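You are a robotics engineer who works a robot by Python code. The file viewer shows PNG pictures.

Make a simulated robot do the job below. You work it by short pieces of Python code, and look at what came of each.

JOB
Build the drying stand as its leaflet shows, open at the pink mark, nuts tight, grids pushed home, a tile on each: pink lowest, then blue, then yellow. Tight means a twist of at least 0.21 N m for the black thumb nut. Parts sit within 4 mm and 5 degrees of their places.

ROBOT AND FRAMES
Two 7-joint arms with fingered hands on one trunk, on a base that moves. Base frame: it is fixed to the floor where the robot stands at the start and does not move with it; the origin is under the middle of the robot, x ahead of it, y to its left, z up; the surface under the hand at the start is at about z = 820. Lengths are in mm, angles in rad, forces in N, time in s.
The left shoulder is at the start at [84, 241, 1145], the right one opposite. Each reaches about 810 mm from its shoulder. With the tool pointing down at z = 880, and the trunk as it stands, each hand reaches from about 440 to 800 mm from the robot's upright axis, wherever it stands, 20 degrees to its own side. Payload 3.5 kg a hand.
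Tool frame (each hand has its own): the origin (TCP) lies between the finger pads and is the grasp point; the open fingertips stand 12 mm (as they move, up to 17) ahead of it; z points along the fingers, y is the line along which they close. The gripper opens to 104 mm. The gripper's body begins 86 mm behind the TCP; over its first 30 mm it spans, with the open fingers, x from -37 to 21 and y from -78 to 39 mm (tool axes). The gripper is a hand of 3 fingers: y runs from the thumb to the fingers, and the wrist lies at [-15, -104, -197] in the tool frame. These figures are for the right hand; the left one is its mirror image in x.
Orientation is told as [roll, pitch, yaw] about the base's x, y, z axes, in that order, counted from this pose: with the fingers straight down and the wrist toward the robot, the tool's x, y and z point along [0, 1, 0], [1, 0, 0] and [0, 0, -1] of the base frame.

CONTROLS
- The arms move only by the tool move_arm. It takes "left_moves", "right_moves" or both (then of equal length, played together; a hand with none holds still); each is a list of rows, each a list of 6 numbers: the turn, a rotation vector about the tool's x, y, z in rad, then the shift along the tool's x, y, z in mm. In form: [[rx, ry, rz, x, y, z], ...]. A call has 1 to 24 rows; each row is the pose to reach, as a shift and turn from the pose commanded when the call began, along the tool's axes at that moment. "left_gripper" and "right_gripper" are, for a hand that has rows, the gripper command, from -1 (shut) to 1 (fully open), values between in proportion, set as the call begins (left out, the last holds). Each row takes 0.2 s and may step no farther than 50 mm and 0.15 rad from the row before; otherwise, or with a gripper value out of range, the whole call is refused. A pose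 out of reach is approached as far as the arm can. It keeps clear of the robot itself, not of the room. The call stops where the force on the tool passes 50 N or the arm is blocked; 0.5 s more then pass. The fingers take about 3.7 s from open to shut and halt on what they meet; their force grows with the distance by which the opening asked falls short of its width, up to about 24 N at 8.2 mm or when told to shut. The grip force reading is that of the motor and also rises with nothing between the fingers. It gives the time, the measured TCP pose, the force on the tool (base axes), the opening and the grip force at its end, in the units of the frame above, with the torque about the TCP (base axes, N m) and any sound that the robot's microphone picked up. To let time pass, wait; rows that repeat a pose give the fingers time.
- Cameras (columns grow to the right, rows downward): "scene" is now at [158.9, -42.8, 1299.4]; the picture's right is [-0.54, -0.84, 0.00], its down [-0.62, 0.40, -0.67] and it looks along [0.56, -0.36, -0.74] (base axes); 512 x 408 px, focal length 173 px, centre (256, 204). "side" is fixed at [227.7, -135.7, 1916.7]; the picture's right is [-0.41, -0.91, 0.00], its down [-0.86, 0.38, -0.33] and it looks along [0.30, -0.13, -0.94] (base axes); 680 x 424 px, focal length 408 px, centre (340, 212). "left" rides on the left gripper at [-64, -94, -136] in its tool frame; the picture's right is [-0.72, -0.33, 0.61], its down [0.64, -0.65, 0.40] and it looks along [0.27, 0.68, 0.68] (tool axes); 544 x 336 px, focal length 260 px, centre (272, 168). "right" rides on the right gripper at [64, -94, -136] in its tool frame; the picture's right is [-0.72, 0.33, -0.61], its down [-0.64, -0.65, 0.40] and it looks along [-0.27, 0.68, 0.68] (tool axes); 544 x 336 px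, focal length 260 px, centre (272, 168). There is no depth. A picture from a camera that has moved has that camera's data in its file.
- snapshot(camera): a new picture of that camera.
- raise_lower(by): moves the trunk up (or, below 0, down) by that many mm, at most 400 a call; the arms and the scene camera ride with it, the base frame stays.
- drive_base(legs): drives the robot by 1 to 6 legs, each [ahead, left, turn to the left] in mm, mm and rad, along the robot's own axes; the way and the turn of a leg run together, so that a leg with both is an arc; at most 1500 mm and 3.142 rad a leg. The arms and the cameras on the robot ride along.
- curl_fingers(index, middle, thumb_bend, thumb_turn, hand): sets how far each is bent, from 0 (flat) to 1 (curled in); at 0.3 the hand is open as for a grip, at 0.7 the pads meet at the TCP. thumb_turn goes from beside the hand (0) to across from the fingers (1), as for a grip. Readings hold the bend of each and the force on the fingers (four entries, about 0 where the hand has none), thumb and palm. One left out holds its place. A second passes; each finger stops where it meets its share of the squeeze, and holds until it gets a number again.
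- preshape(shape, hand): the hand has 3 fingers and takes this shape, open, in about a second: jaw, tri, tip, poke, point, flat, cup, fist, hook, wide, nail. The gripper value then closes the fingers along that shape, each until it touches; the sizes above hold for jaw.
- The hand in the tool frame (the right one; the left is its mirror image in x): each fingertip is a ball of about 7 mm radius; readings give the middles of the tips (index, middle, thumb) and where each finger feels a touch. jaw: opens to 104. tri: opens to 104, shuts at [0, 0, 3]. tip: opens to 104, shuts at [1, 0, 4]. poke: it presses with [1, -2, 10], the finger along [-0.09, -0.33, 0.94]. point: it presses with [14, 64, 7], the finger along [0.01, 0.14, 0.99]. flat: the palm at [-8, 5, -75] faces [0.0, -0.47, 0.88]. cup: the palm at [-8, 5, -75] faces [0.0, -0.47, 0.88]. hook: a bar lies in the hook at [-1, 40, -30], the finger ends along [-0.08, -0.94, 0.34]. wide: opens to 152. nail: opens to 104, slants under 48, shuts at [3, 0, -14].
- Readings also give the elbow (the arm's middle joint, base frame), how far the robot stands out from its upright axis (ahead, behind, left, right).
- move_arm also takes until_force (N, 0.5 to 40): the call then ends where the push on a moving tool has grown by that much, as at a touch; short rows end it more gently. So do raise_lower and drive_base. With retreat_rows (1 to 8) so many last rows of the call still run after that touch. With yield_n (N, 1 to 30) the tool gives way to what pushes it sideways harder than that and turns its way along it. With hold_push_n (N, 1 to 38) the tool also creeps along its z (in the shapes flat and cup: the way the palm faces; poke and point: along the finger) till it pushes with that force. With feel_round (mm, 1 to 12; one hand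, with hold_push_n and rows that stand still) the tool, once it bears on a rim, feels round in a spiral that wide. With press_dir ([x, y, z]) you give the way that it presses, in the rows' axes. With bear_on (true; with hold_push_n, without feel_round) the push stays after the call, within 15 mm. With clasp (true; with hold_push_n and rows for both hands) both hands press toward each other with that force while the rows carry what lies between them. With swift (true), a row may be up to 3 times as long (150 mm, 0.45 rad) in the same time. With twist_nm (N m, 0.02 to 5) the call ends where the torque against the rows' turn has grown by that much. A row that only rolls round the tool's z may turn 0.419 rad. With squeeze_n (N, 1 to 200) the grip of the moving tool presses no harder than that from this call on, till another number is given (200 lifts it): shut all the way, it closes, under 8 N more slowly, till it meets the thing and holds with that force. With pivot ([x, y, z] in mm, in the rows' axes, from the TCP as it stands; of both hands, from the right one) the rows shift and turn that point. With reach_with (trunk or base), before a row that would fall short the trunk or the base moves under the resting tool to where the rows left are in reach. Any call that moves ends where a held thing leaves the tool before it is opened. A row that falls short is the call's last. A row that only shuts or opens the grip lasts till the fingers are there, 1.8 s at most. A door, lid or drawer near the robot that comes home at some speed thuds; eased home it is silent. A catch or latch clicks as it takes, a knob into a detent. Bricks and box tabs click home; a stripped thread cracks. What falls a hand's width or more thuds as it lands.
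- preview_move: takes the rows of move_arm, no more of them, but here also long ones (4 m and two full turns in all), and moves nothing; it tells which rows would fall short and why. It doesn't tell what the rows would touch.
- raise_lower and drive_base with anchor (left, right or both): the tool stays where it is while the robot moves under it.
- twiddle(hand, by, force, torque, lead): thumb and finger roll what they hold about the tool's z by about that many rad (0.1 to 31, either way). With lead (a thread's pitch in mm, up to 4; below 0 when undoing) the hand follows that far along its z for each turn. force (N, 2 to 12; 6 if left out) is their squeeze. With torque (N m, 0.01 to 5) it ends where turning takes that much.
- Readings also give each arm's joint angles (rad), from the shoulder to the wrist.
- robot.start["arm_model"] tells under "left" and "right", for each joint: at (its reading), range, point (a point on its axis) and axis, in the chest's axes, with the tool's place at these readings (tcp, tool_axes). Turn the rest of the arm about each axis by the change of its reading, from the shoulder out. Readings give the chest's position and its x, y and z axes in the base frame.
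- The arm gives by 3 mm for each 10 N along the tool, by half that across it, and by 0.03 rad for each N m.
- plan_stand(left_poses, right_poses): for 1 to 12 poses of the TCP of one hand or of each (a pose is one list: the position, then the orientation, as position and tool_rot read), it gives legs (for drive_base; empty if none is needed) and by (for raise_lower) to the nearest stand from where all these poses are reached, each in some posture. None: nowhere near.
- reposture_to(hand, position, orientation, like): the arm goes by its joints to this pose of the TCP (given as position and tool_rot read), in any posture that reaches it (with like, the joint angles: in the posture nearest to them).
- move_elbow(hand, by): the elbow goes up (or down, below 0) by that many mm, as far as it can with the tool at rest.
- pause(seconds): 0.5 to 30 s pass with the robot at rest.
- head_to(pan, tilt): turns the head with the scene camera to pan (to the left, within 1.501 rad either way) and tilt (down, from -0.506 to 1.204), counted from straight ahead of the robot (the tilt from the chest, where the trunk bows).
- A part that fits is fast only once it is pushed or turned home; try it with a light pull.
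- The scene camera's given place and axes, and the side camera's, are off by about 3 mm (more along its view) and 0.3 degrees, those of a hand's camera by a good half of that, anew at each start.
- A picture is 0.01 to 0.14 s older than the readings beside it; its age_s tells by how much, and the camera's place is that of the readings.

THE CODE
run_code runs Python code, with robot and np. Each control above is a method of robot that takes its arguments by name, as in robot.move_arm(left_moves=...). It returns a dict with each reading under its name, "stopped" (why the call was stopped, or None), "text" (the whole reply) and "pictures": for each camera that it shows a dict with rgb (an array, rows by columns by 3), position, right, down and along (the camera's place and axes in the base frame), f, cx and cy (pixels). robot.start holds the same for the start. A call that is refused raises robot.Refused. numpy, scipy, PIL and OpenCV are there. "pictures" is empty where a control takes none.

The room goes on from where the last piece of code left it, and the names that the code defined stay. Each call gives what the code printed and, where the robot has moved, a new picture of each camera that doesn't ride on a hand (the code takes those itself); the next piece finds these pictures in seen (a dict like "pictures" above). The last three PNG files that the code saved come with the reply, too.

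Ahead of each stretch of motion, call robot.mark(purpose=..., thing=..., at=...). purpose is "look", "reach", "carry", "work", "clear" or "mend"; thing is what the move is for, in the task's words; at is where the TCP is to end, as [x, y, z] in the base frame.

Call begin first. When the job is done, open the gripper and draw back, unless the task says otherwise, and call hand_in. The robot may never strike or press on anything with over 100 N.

Request:
begin()

```text
The code runs in /workdir/runs/start0.
time: 0.0
left_position: [520.7, -39.6, 1121.6]
left_tool_rot: [0.001, 0.0, 0.0]
left_contact_force: [0.0, -0.5, -0.2]
left_torque: [-0.02, -0.02, -0.02]
left_finger_gap: 103.7
left_grasp_force: 0.0
left_shape: jaw
left_bend: [0.3, 0.3, 0.3, 0.97]
left_finger forces: [0.1, 0.0, 0.0, 0.0, 0.1, 0.0]
left_fingertips: [[-5.2, 57.9, 3.1], [10.7, 58.9, 4.0], [1.0, -59.0, 2.2]]
left_joint angles: [1.778, -0.024, -0.998, 1.52, 0.846, -2.011, 1.189]
left_elbow: [384.8, 207.3, 1168.5]
right_position: [339.5, -462.6, 1067.1]
right_tool_rot: [-0.002, 0.0, 0.002]
right_contact_force: [0.5, -0.6, -0.2]
right_torque: [0.01, 0.0, 0.01]
right_finger_gap: 103.5
right_grasp_force: 0.2
right_shape: jaw
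right_bend: [0.3, 0.3, 0.3, 0.97]
right_finger forces: [0.0, 0.0, 0.1, 0.0, 0.1, 0.1]
right_fingertips: [[5.8, 57.5, 3.4], [-11.1, 58.5, 4.4], [0.5, -58.8, 1.9]]
right_joint angles: [-0.168, 1.162, 1.178, 2.236, 1.485, -1.82, 0.29]
right_elbow: [59.5, -528.3, 1050.7]
trunk travel left (down, up): [-242.0, 512.0]
robot x, y, heading: [-1.0, -1.9, -0.003]
stands out: [597.0, 240.0, 303.0, 591.0]
chest position: [64.5, -0.4, 1147.4]
chest axes: [[0.9839, 0.0, -0.1784], [0.0, 1.0, 0.0], [0.1784, 0.0, 0.9839]]
head pan, tilt: [-0.574, 0.84]
at 0 s; pictures: scene, side
```

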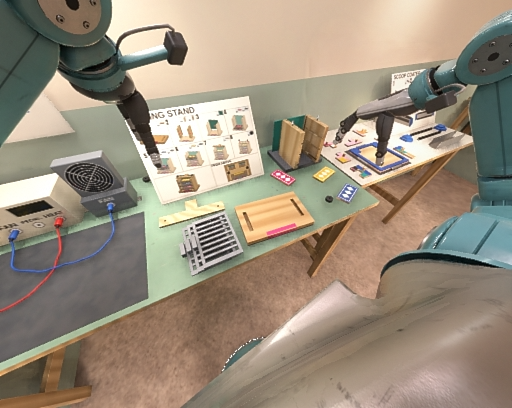

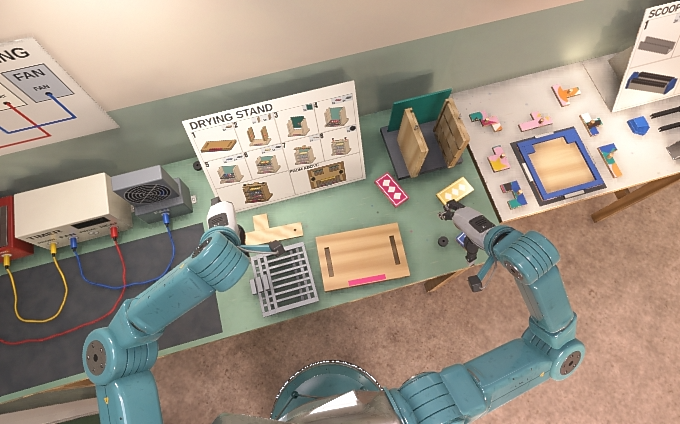

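```python
from PIL import Image
import cv2, os
print(robot.start.keys())
P={}
for c in ['scene','side','left','right']:
    r=robot.snapshot(camera=c)
    P[c]=r['pictures'][c]
    print(c,{k:(v if k!='rgb' else v.shape) for k,v in P[c].items()})
def crop(p,box,s,name):
    im=Image.fromarray(np.array(p['rgb'],dtype=np.uint8)).crop(box)
    im=im.resize((int(im.width*s),int(im.height*s)),Image.LANCZOS); im.save(name)
crop(P['side'],(175,70,375,220),6,'a.png')
crop(P['left'],(0,0,544,336),2,'b.png')
crop(P['right'],(0,0,544,336),2,'c.png')
print(robot.start['arm_model'])
```

```text
dict_keys(['stopped', 'text', 'time', 'left_position', 'left_tool_rot', 'left_contact_force', 'left_torque', 'left_finger_gap', 'left_grasp_force', 'left_shape', 'left_bend', 'left_finger forces', 'left_fingertips', 'left_joint angles', 'left_elbow', 'right_position', 'right_tool_rot', 'right_contact_force', 'right_torque', 'right_finger_gap', 'right_grasp_force', 'right_shape', 'right_bend', 'right_finger forces', 'right_fingertips', 'right_joint angles', 'right_elbow', 'trunk travel left (down, up)', 'robot x, y, heading', 'stands out', 'chest position', 'chest axes', 'head pan, tilt', 'pictures', 'arm_model'])
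scene {'position': array([ 158.9,  -42.8, 1299.4]), 'right': array([-0.5434, -0.8395,  0.    ]), 'down': array([-0.6247,  0.4044, -0.668 ]), 'along': array([ 0.5607, -0.363 , -0.7442]), 'f': 172.6, 'cx': 256.0, 'cy': 204.0, 'age_s': 0.044, 'rgb': (408, 512, 3)}
side {'position': array([ 227.7, -135.7, 1916.7]), 'right': array([-0.4076, -0.9132,  0.    ]), 'down': array([-0.8624,  0.3849, -0.3289]), 'along': array([ 0.3003, -0.1341, -0.9444]), 'f': 407.5, 'cx': 340.0, 'cy': 212.0, 'age_s': 0.09, 'rgb': (424, 680, 3)}
left {'position': array([ 427.4, -102.2, 1258.6]), 'right': array([-0.3265, -0.7193, -0.6131]), 'down': array([-0.6529,  0.6407, -0.4039]), 'along': array([ 0.6834,  0.2685, -0.6789]), 'f': 259.7, 'cx': 272.0, 'cy': 168.0, 'age_s': 0.034, 'rgb': (336, 544, 3)}
right {'position': array([ 245.5, -398.8, 1202.8]), 'right': array([ 0.3273, -0.718 ,  0.6143]), 'down': array([-0.6523, -0.6421, -0.4029]), 'along': array([ 0.6837, -0.2688, -0.6785]), 'f': 259.7, 'cx': 272.0, 'cy': 168.0, 'age_s': 0.037, 'rgb': (336, 544, 3)}
{'left': {'at': [1.77936, -0.02443, -0.99763, 1.52088, 0.84631, -2.0101, 1.18927], 'range': [[-1.15192, 2.96706], [-0.40143, 2.56563], [-2.56563, 2.56563], [0.03491, 2.51327], [-2.86234, 2.86234], [-2.00713, 2.00713], [-3.00197, 3.00197]], 'point': [[20.0, 173.5, 0.0], [20.0, 240.5, 0.0], [108.5, 238.3, 18.7], [311.2, 209.0, 77.5], [332.0, 134.7, 130.5], [316.2, -24.4, 232.0], [356.6, -24.4, 194.6]], 'axis': [[0.0, -1.0, 0.0], [-0.207, 0.0, 0.9783], [-0.978, 0.0245, -0.207], [0.1609, -0.5422, -0.8247], [0.0835, 0.8401, -0.536], [-0.6297, -0.3724, -0.6817], [-0.7345, -0.0003, 0.6786]], 'slides': [False, False, False, False, False, False, False], 'tcp': [454.1, -39.4, 56.5], 'tool_axes': [[-0.0002, 1.0, 0.0002], [0.984, 0.0002, 0.1782], [0.1782, 0.0002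, -0.984]]}, 'right': {'at': [-0.16842, 1.16256, 1.17827, 2.23646, 1.48528, -1.81951, 0.28972], 'range': [[-1.15192, 2.96706], [-0.40143, 2.56563], [-2.56563, 2.56563], [0.03491, 2.51327], [-2.86234, 2.86234], [-2.00713, 2.00713], [-3.00197, 3.00197]], 'point': [[20.0, -173.5, 0.0], [20.0, -240.5, 0.0], [14.0, -323.6, -35.4], [14.9, -527.9, -95.9], [62.6, -530.3, -15.4], [147.7, -477.6, 145.3], [188.1, -477.6, 108.0]], 'axis': [[0.0, -1.0, 0.0], [-0.9859, 0.0, 0.1676], [-0.0665, -0.9178, -0.3914], [-0.8521, -0.1519, 0.5009], [0.4494, 0.2784, 0.8488], [0.1946, -0.9579, 0.2111], [0.7344, -0.0003, -0.6787]], 'slides': [False, False, False, False, False, False, False], 'tcp': [285.6, -462.7, -30.2], 'tool_axes': [[-0.0008, 1.0, -0.0013], [0.984, 0.001, 0.1781], [0.1781, -0.0012, -0.984]]}}
at 0 s; pictures: a.png, b.png, c.png
```

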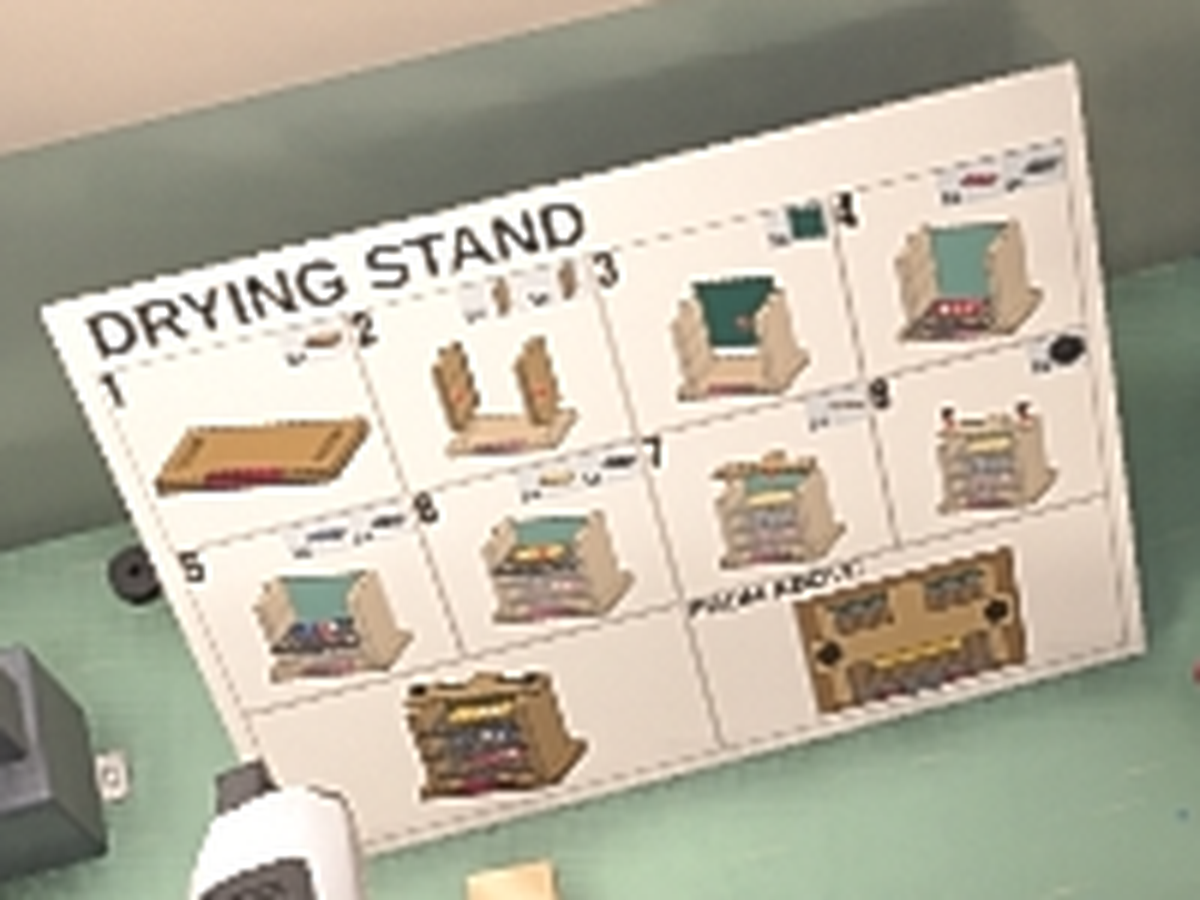

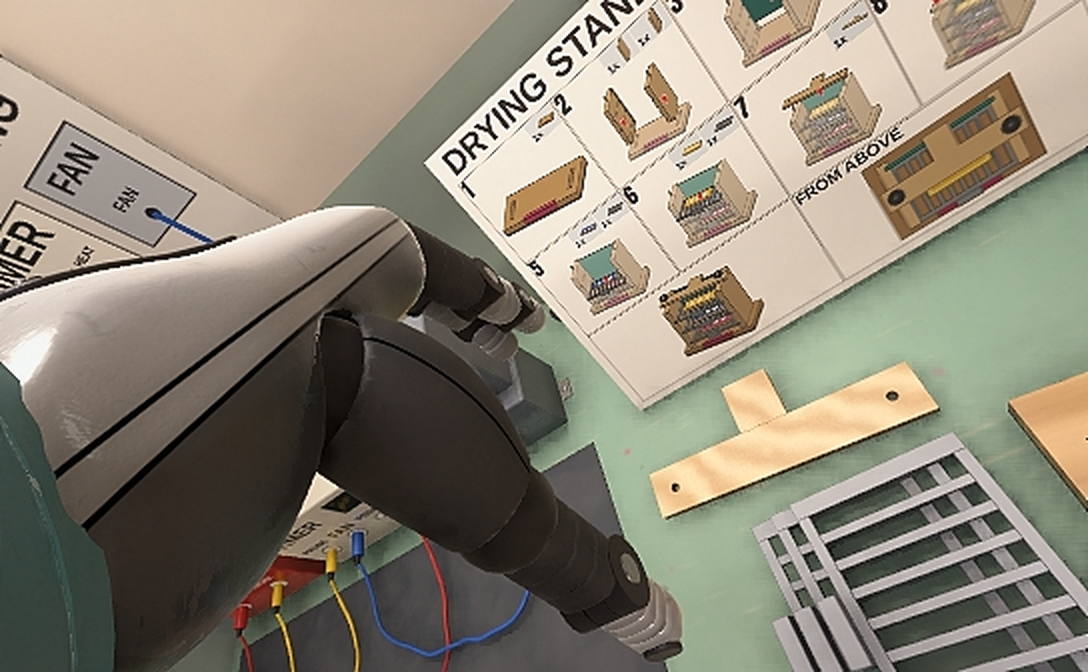

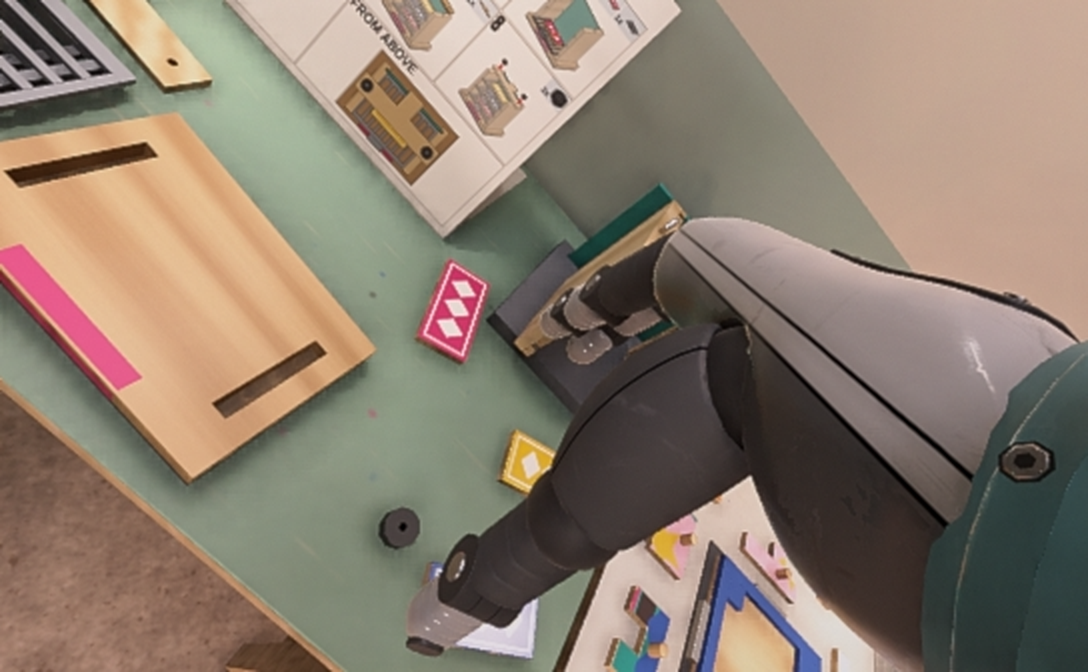

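```python
crop(P['left'],(210,0,544,210),4.5,'a.png')
crop(P['side'],(360,80,500,260),7,'b.png')
crop(P['side'],(190,150,430,330),6,'c.png')
```

```text
at 0 s; pictures: a.png, b.png, c.png
```

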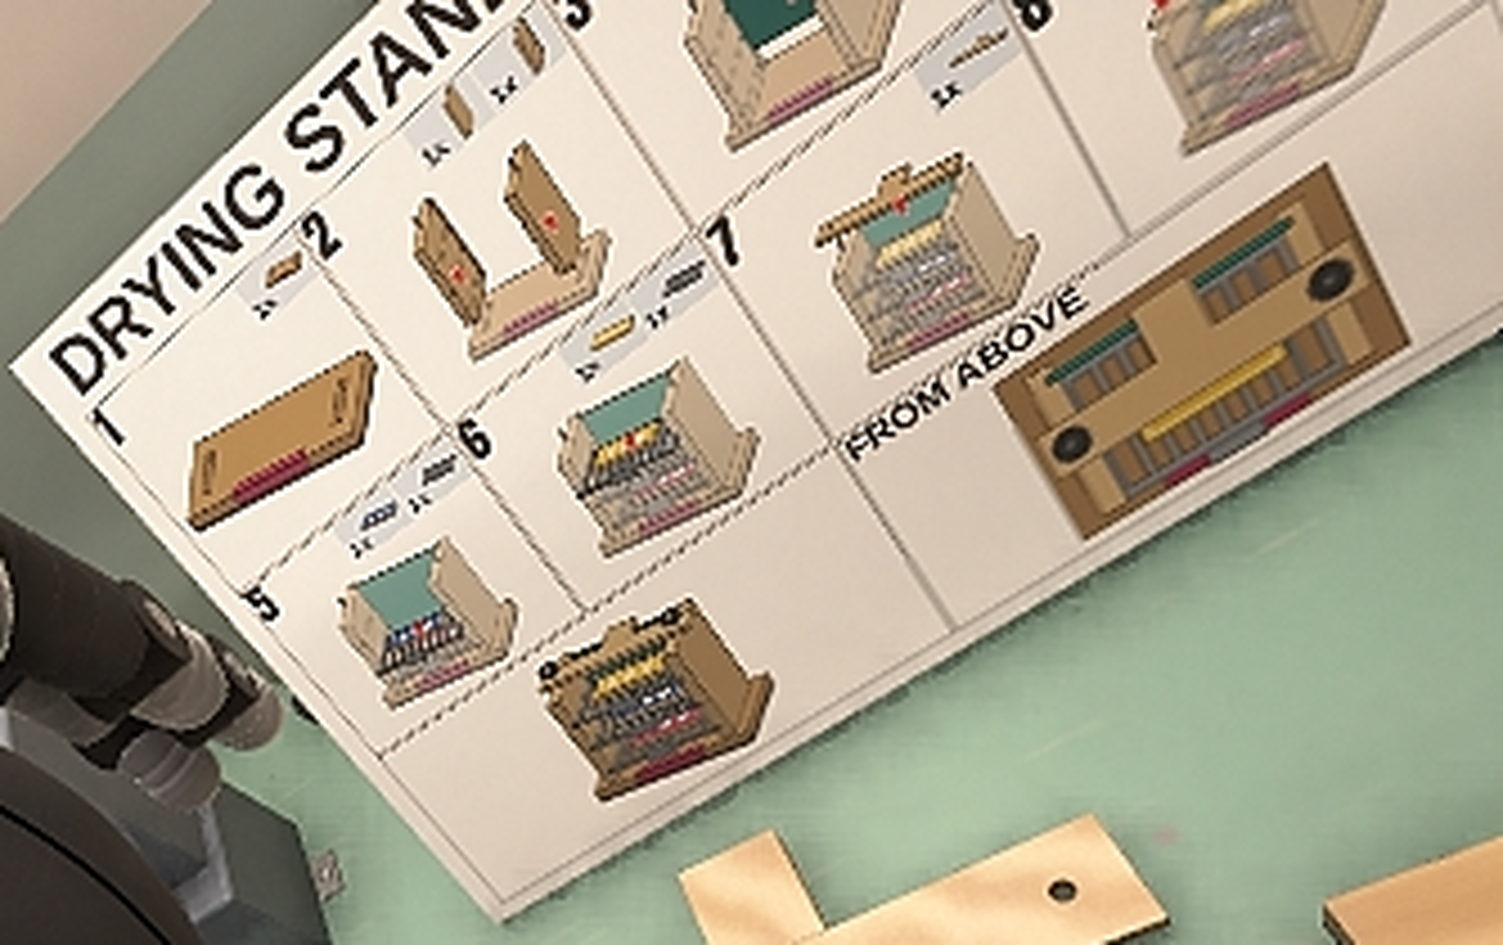

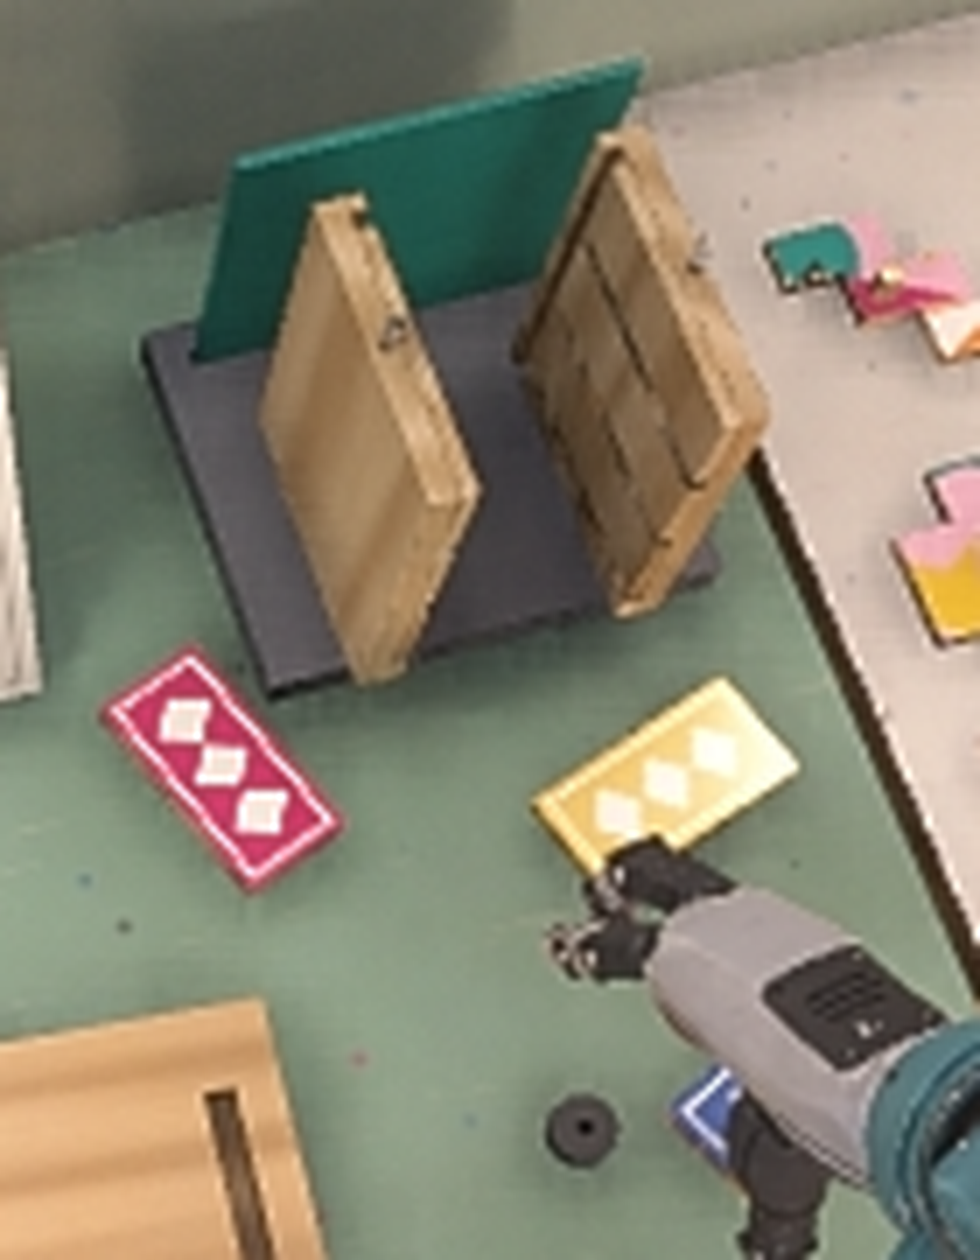

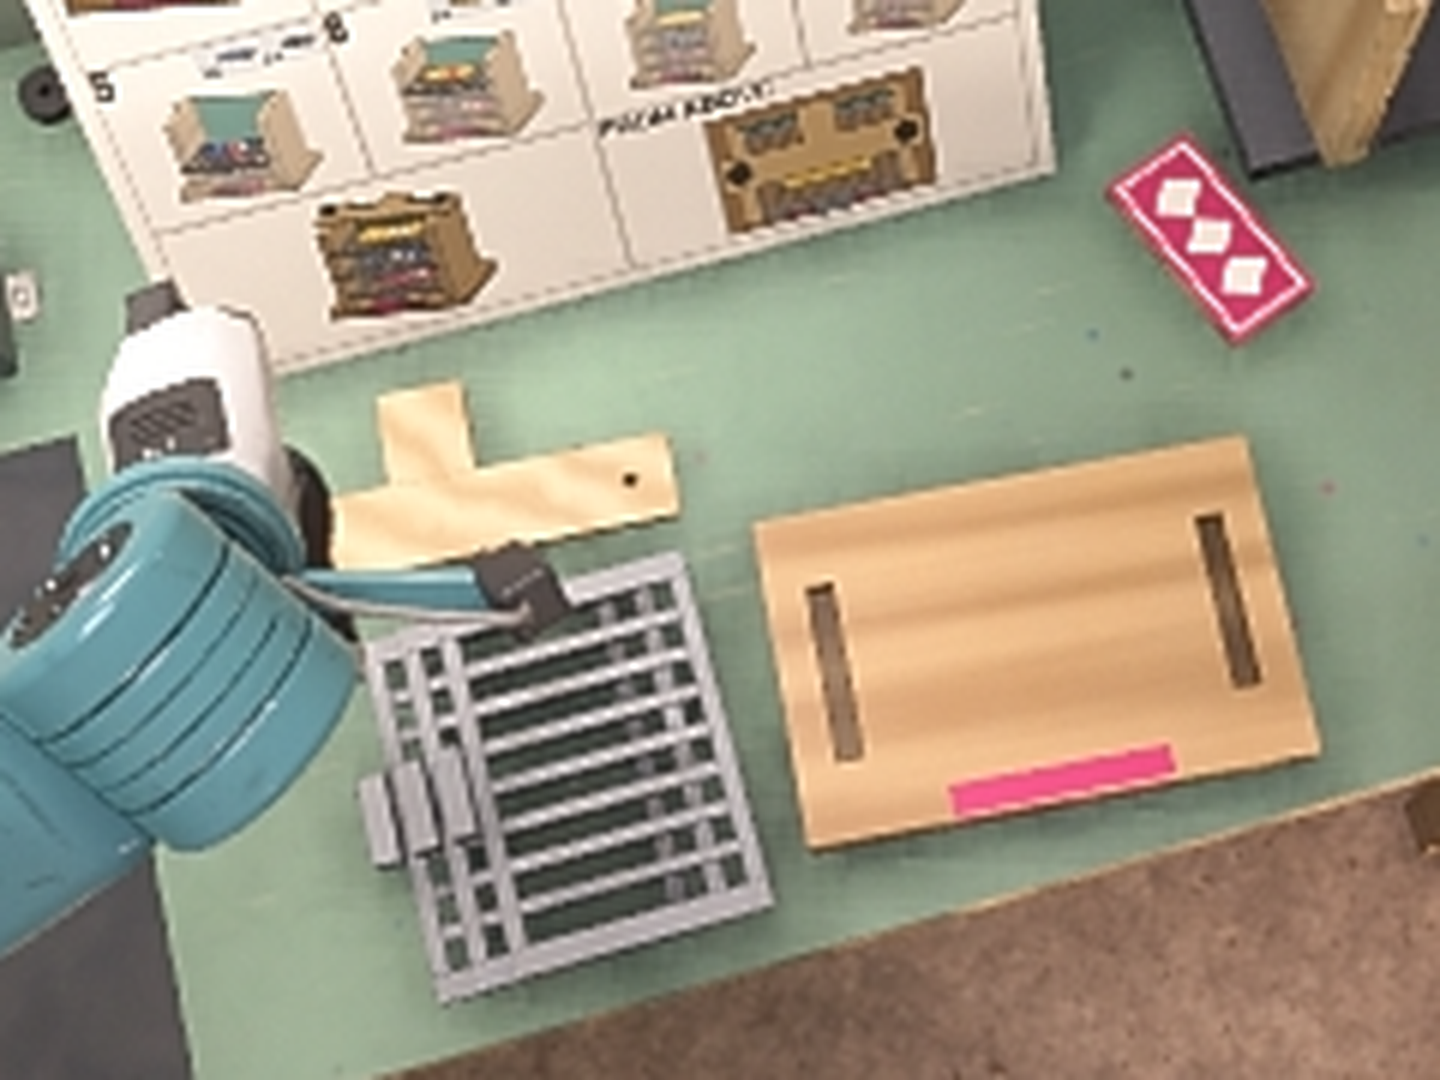

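```python
crop(P['scene'],(255,100,385,220),9,'a.png')
crop(P['scene'],(130,90,330,290),7,'b.png')
crop(P['right'],(150,0,370,200),6,'c.png')
```

```text
at 0 s; pictures: a.png, b.png, c.png
```

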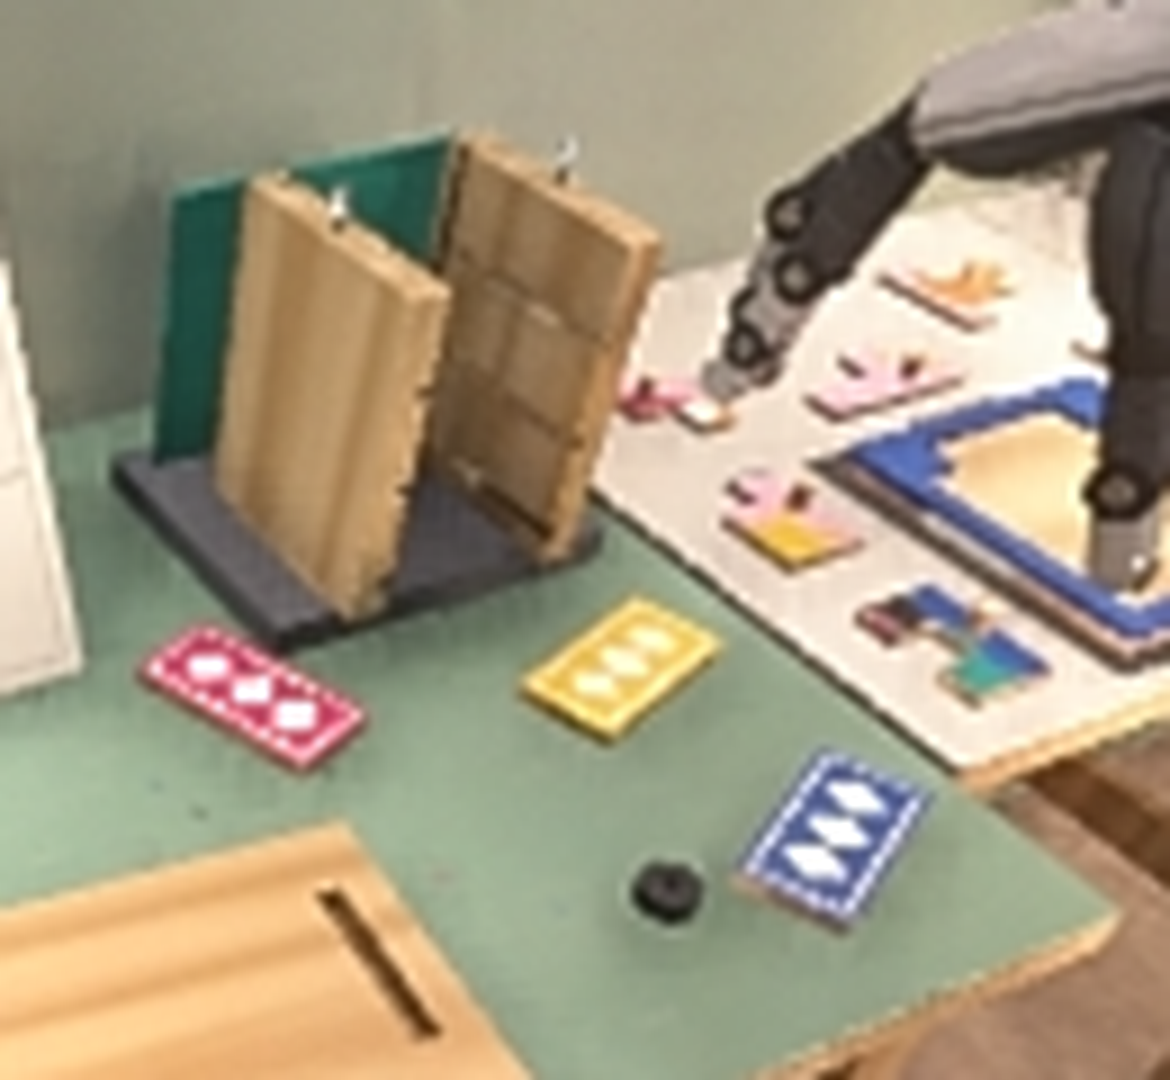

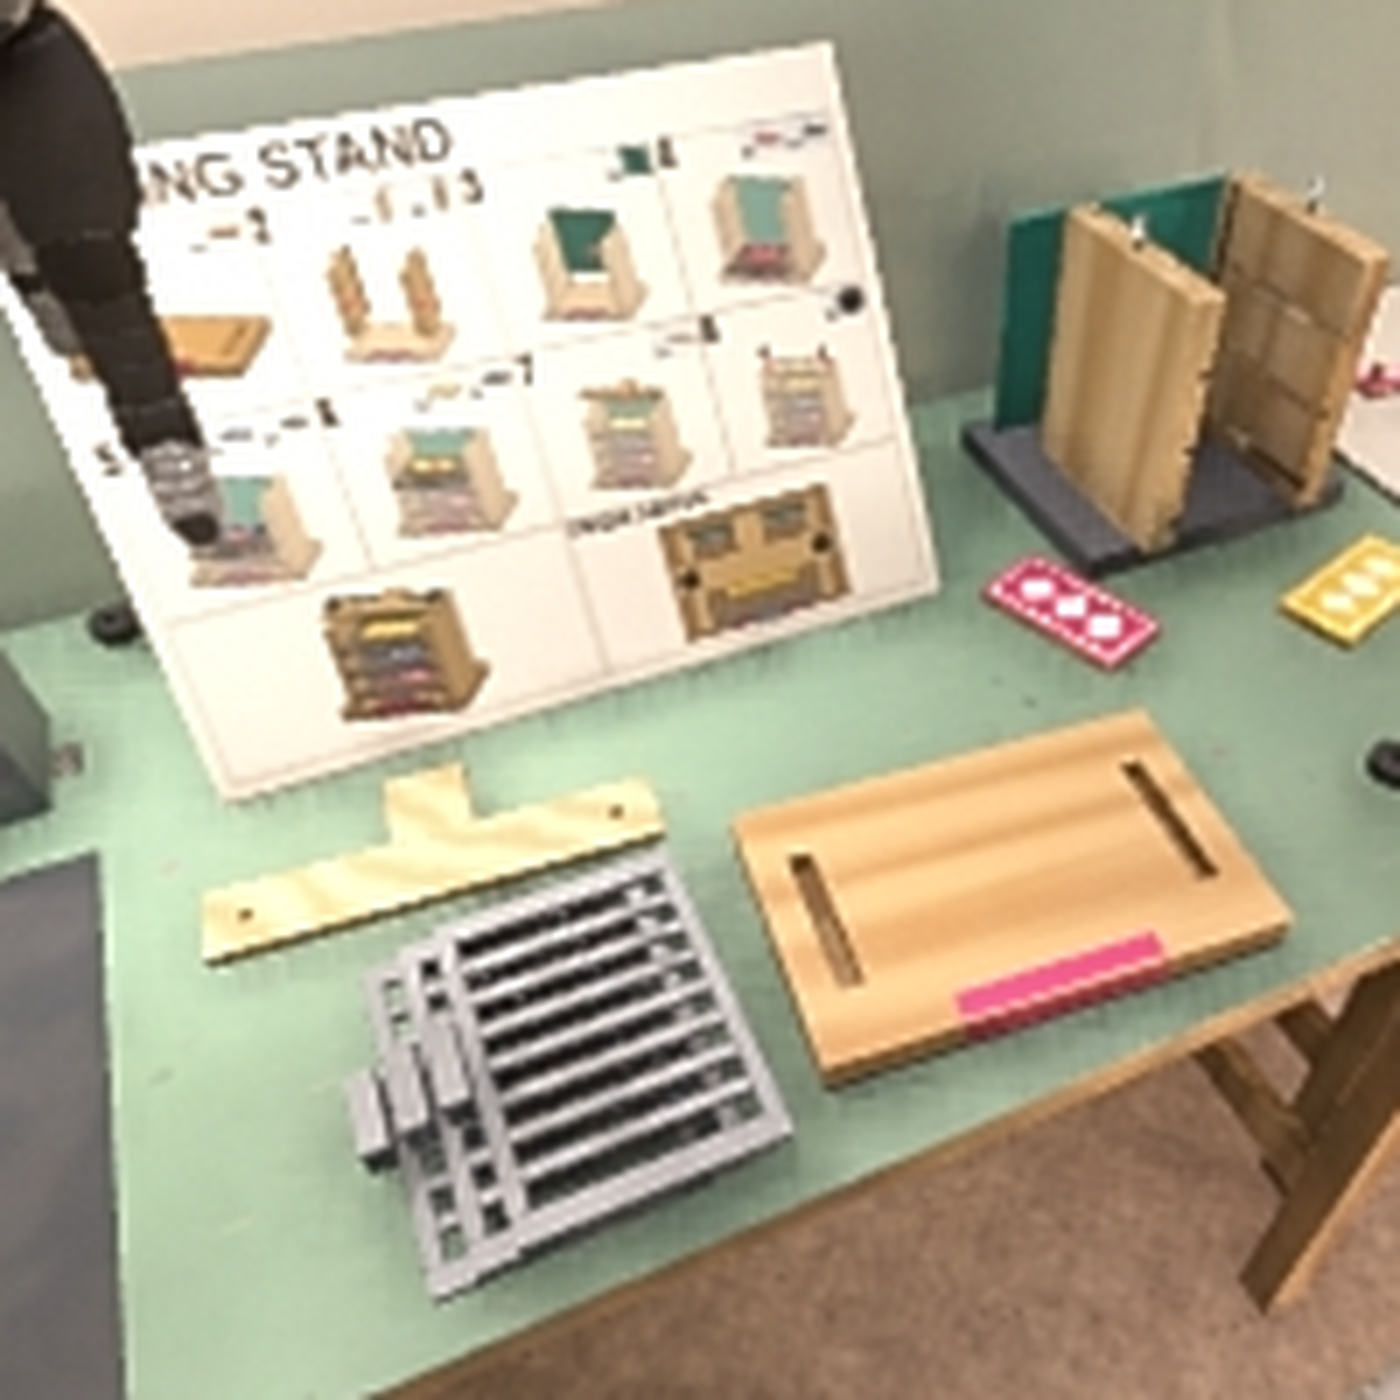

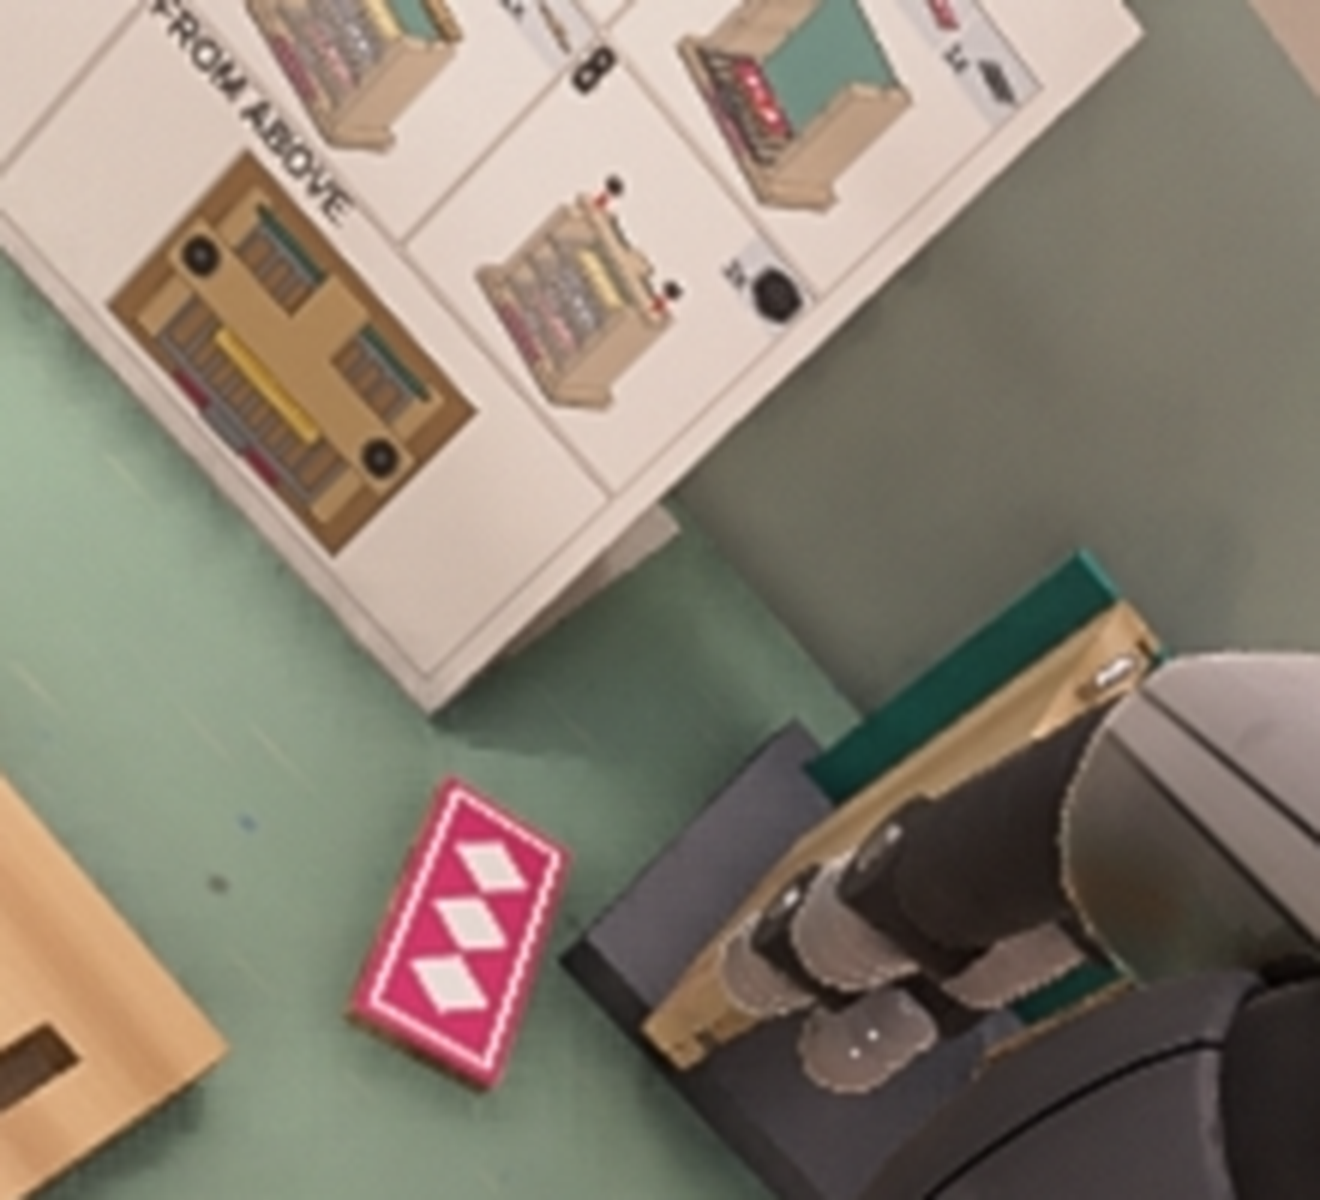

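```python
np.set_printoptions(precision=1,suppress=True,linewidth=160)
from scipy.spatial.transform import Rotation as Rot
from scipy.optimize import least_squares
from PIL import ImageDraw
def ray(p,u,v):
    d=np.array(p['along'])+np.array(p['right'])*(u-p['cx'])/p['f']+np.array(p['down'])*(v-p['cy'])/p['f']
    return np.array(p['position'],float),d/np.linalg.norm(d)
def proj(p,X):
    X=np.array(X,float)-p['position']
    z=X@p['along']
    return np.stack([p['cx']+p['f']*(X@p['right'])/z,p['cy']+p['f']*(X@p['down'])/z],-1)
def onz(p,u,v,z):
    o,d=ray(p,u,v); return o+d*(z-o[2])/d[2]
def tri(obs):
    A=np.zeros((3,3));b=np.zeros(3)
    for it in range(2):
        if it: X0=np.linalg.solve(A,b)
        A=np.zeros((3,3));b=np.zeros(3)
        for p,u,v in obs:
            o,d=ray(p,u,v);M=np.eye(3)-np.outer(d,d)
            w=1 if it==0 else (p['f']/np.linalg.norm(X0-o))**2
            A+=w*M;b+=w*M@o
    X=np.linalg.solve(A,b)
    return X,[round(float(np.linalg.norm(proj(p,X)-[u,v])),2) for p,u,v in obs]
S,C,L,R=P['side'],P['scene'],P['left'],P['right']
def sc(x,y): return (S,190+x/6,150+y/6)
def sb(x,y): return (S,360+x/7,80+y/7)
def cb(x,y): return (C,130+x/7,90+y/7)
def ca(x,y): return (C,255+x/9,100+y/9)
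def l2(x,y): return (L,x/2,y/2)
def r2(x,y): return (R,x/2,y/2)
pts={'base BL':[sc(753,522),cb(732,822),l2(1009,401),r2(180,113)],
'base BR':[sc(1245,434),cb(1146,708),r2(375,350)],
'base FR':[sc(1321,750),cb(1295,917),r2(190,480)],
'base FL':[sc(808,848),cb(826,1075)],
'bar hole R':[sc(629,480),cb(616,811),l2(892,396),r2(173,62)],
'bar hole L':[cb(245,914),l2(675,488)],
'nut R':[sb(584,1127),ca(668,882),r2(402,527)],
'nut L':[sc(42,90),cb(113,620)],
'panelL top front L':[sb(432,503),ca(416,303)],
'panelL top front R':[sb(480,490),ca(448,290)],
'panelL top back L':[sb(313,205),ca(246,180)],
'panelR top front L':[sb(727,428),ca(636,250)],
'panelR top front R':[sb(770,415),ca(664,238)],
'panelR top back L':[sb(600,135),ca(455,135)],
'back TL':[sb(236,162),ca(172,195),(R,150+1082/6,550/6)],
'back TR':[sb(645,60),ca(455,133)],
'pink':[sb(222,766),ca(252,692),r2(455,310)],
'yellow':[sb(666,783),ca(622,662)],
'grid top far R':[sc(680,552),cb(663,853),l2(951,433),r2(135,82)],
'grid top near R':[sc(774,903),cb(795,1130)],
'leaf BR':[sc(1057,172),cb(940,590),r2(444,238)],
'leaf BL':[cb(222,803),l2(642,409)],
'leaf TR':[(S,175+1075/6,70+62/6),cb(832,42),r2(681,10)],
'leaf TL':[(S,175+42/6,70+305/6),l2(424,162)],
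'small':[sc(22,295),cb(66,760),l2(565,388)]
}
for k,o in pts.items(): print(k,*tri(o))
```

```text
base BL [ 530.8 -199.   838.1] [0.55, 1.31, 1.69, 1.18]
base BR [ 475.6 -420.7  840. ] [0.71, 1.42, 1.05]
base FR [ 330.3 -386.   842.6] [0.75, 1.63, 1.4]
base FL [ 385.8 -161.9  838.9] [0.11, 0.16]
bar hole R [ 576.8 -154.8  825.9] [0.44, 1.64, 1.05, 0.84]
bar hole L [611.4  21.8 832.3] [1.37, 0.59]
nut R [ 378.  -513.2  834.9] [0.49, 1.92, 1.06]
nut L [874.9  34.6 836. ] [0.37, 0.75]
panelL top front L [ 582.  -517.2 1001.1] [0.43, 0.8]
panelL top front R [ 579.4 -534.2 1002.9] [0.69, 1.26]
panelL top back L [ 709.6 -533.7 1002.4] [0.62, 1.19]
panelR top front L [ 565.3 -628.6 1001.6] [0.48, 0.96]
panelR top front R [ 563.2 -644.2 1003.6] [0.61, 1.24]
panelR top back L [ 691.7 -645.1 1004.5] [0.52, 1.08]
back TL [ 751.6 -526.9  978.3] [0.47, 1.76, 0.42]
back TR [ 724.6 -687.1  985.9] [0.9, 1.84]
pink [ 578.  -456.   820.9] [0.23, 1.83, 0.89]
yellow [ 494.9 -614.7  833.5] [0.58, 1.04]
grid top far R [ 534.  -162.4  830.6] [0.17, 1.87, 0.93, 0.81]
grid top near R [ 370.2 -138.6  840.1] [0.34, 0.42]
leaf BR [ 640.8 -403.4  820.5] [0.41, 1.29, 0.34]
leaf BL [698.5  13.  824.3] [1.99, 0.79]
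leaf TR [ 791.1 -424.2 1081.9] [0.38, 1.84, 0.65]
leaf TL [ 849.6   -7.4 1085. ] [0.19, 0.12]
small [785.2  78.4 818.7] [0.22, 1.8, 0.5]
at 0 s; pictures: none, as the robot has not moved
```

```python
import time,pickle
def rect(p,O,U,V,ur,vr,s):
    # O origin, U right, V up ; ranges in mm ; s px/mm
    us=np.arange(ur[0],ur[1],1/s);vs=np.arange(vr[1],vr[0],-1/s)
    X=np.array(O,float)+us[None,:,None]*np.array(U,float)+vs[:,None,None]*np.array(V,float)
    uv=proj(p,X)-0.5
    return cv2.remap(np.array(p['rgb'],dtype=np.uint8),uv[...,0].astype(np.float32),uv[...,1].astype(np.float32),cv2.INTER_CUBIC)
O=np.array([698.5,13,822.]);U=np.array([640.8,-403.4,822])-O;U/=np.linalg.norm(U);V=np.array([849.6,-7.4,1084])-O;V-=U*(V@U);V/=np.linalg.norm(V)
a=rect(L,O,U,V,(230,400),(0,100),7);b=rect(R,O,U,V,(230,400),(0,100),7)
Image.fromarray(np.vstack([a,b])).save('a.png')
a=rect(L,O,U,V,(-5,425),(-5,305),3.5)
Image.fromarray(a).save('b.png')
a=rect(R,O,U,V,(200,425),(80,280),6)
Image.fromarray(a).save('c.png')
LEAF=(O,U,V)
```

```text
at 0 s; pictures: a.png, b.png, c.png
```

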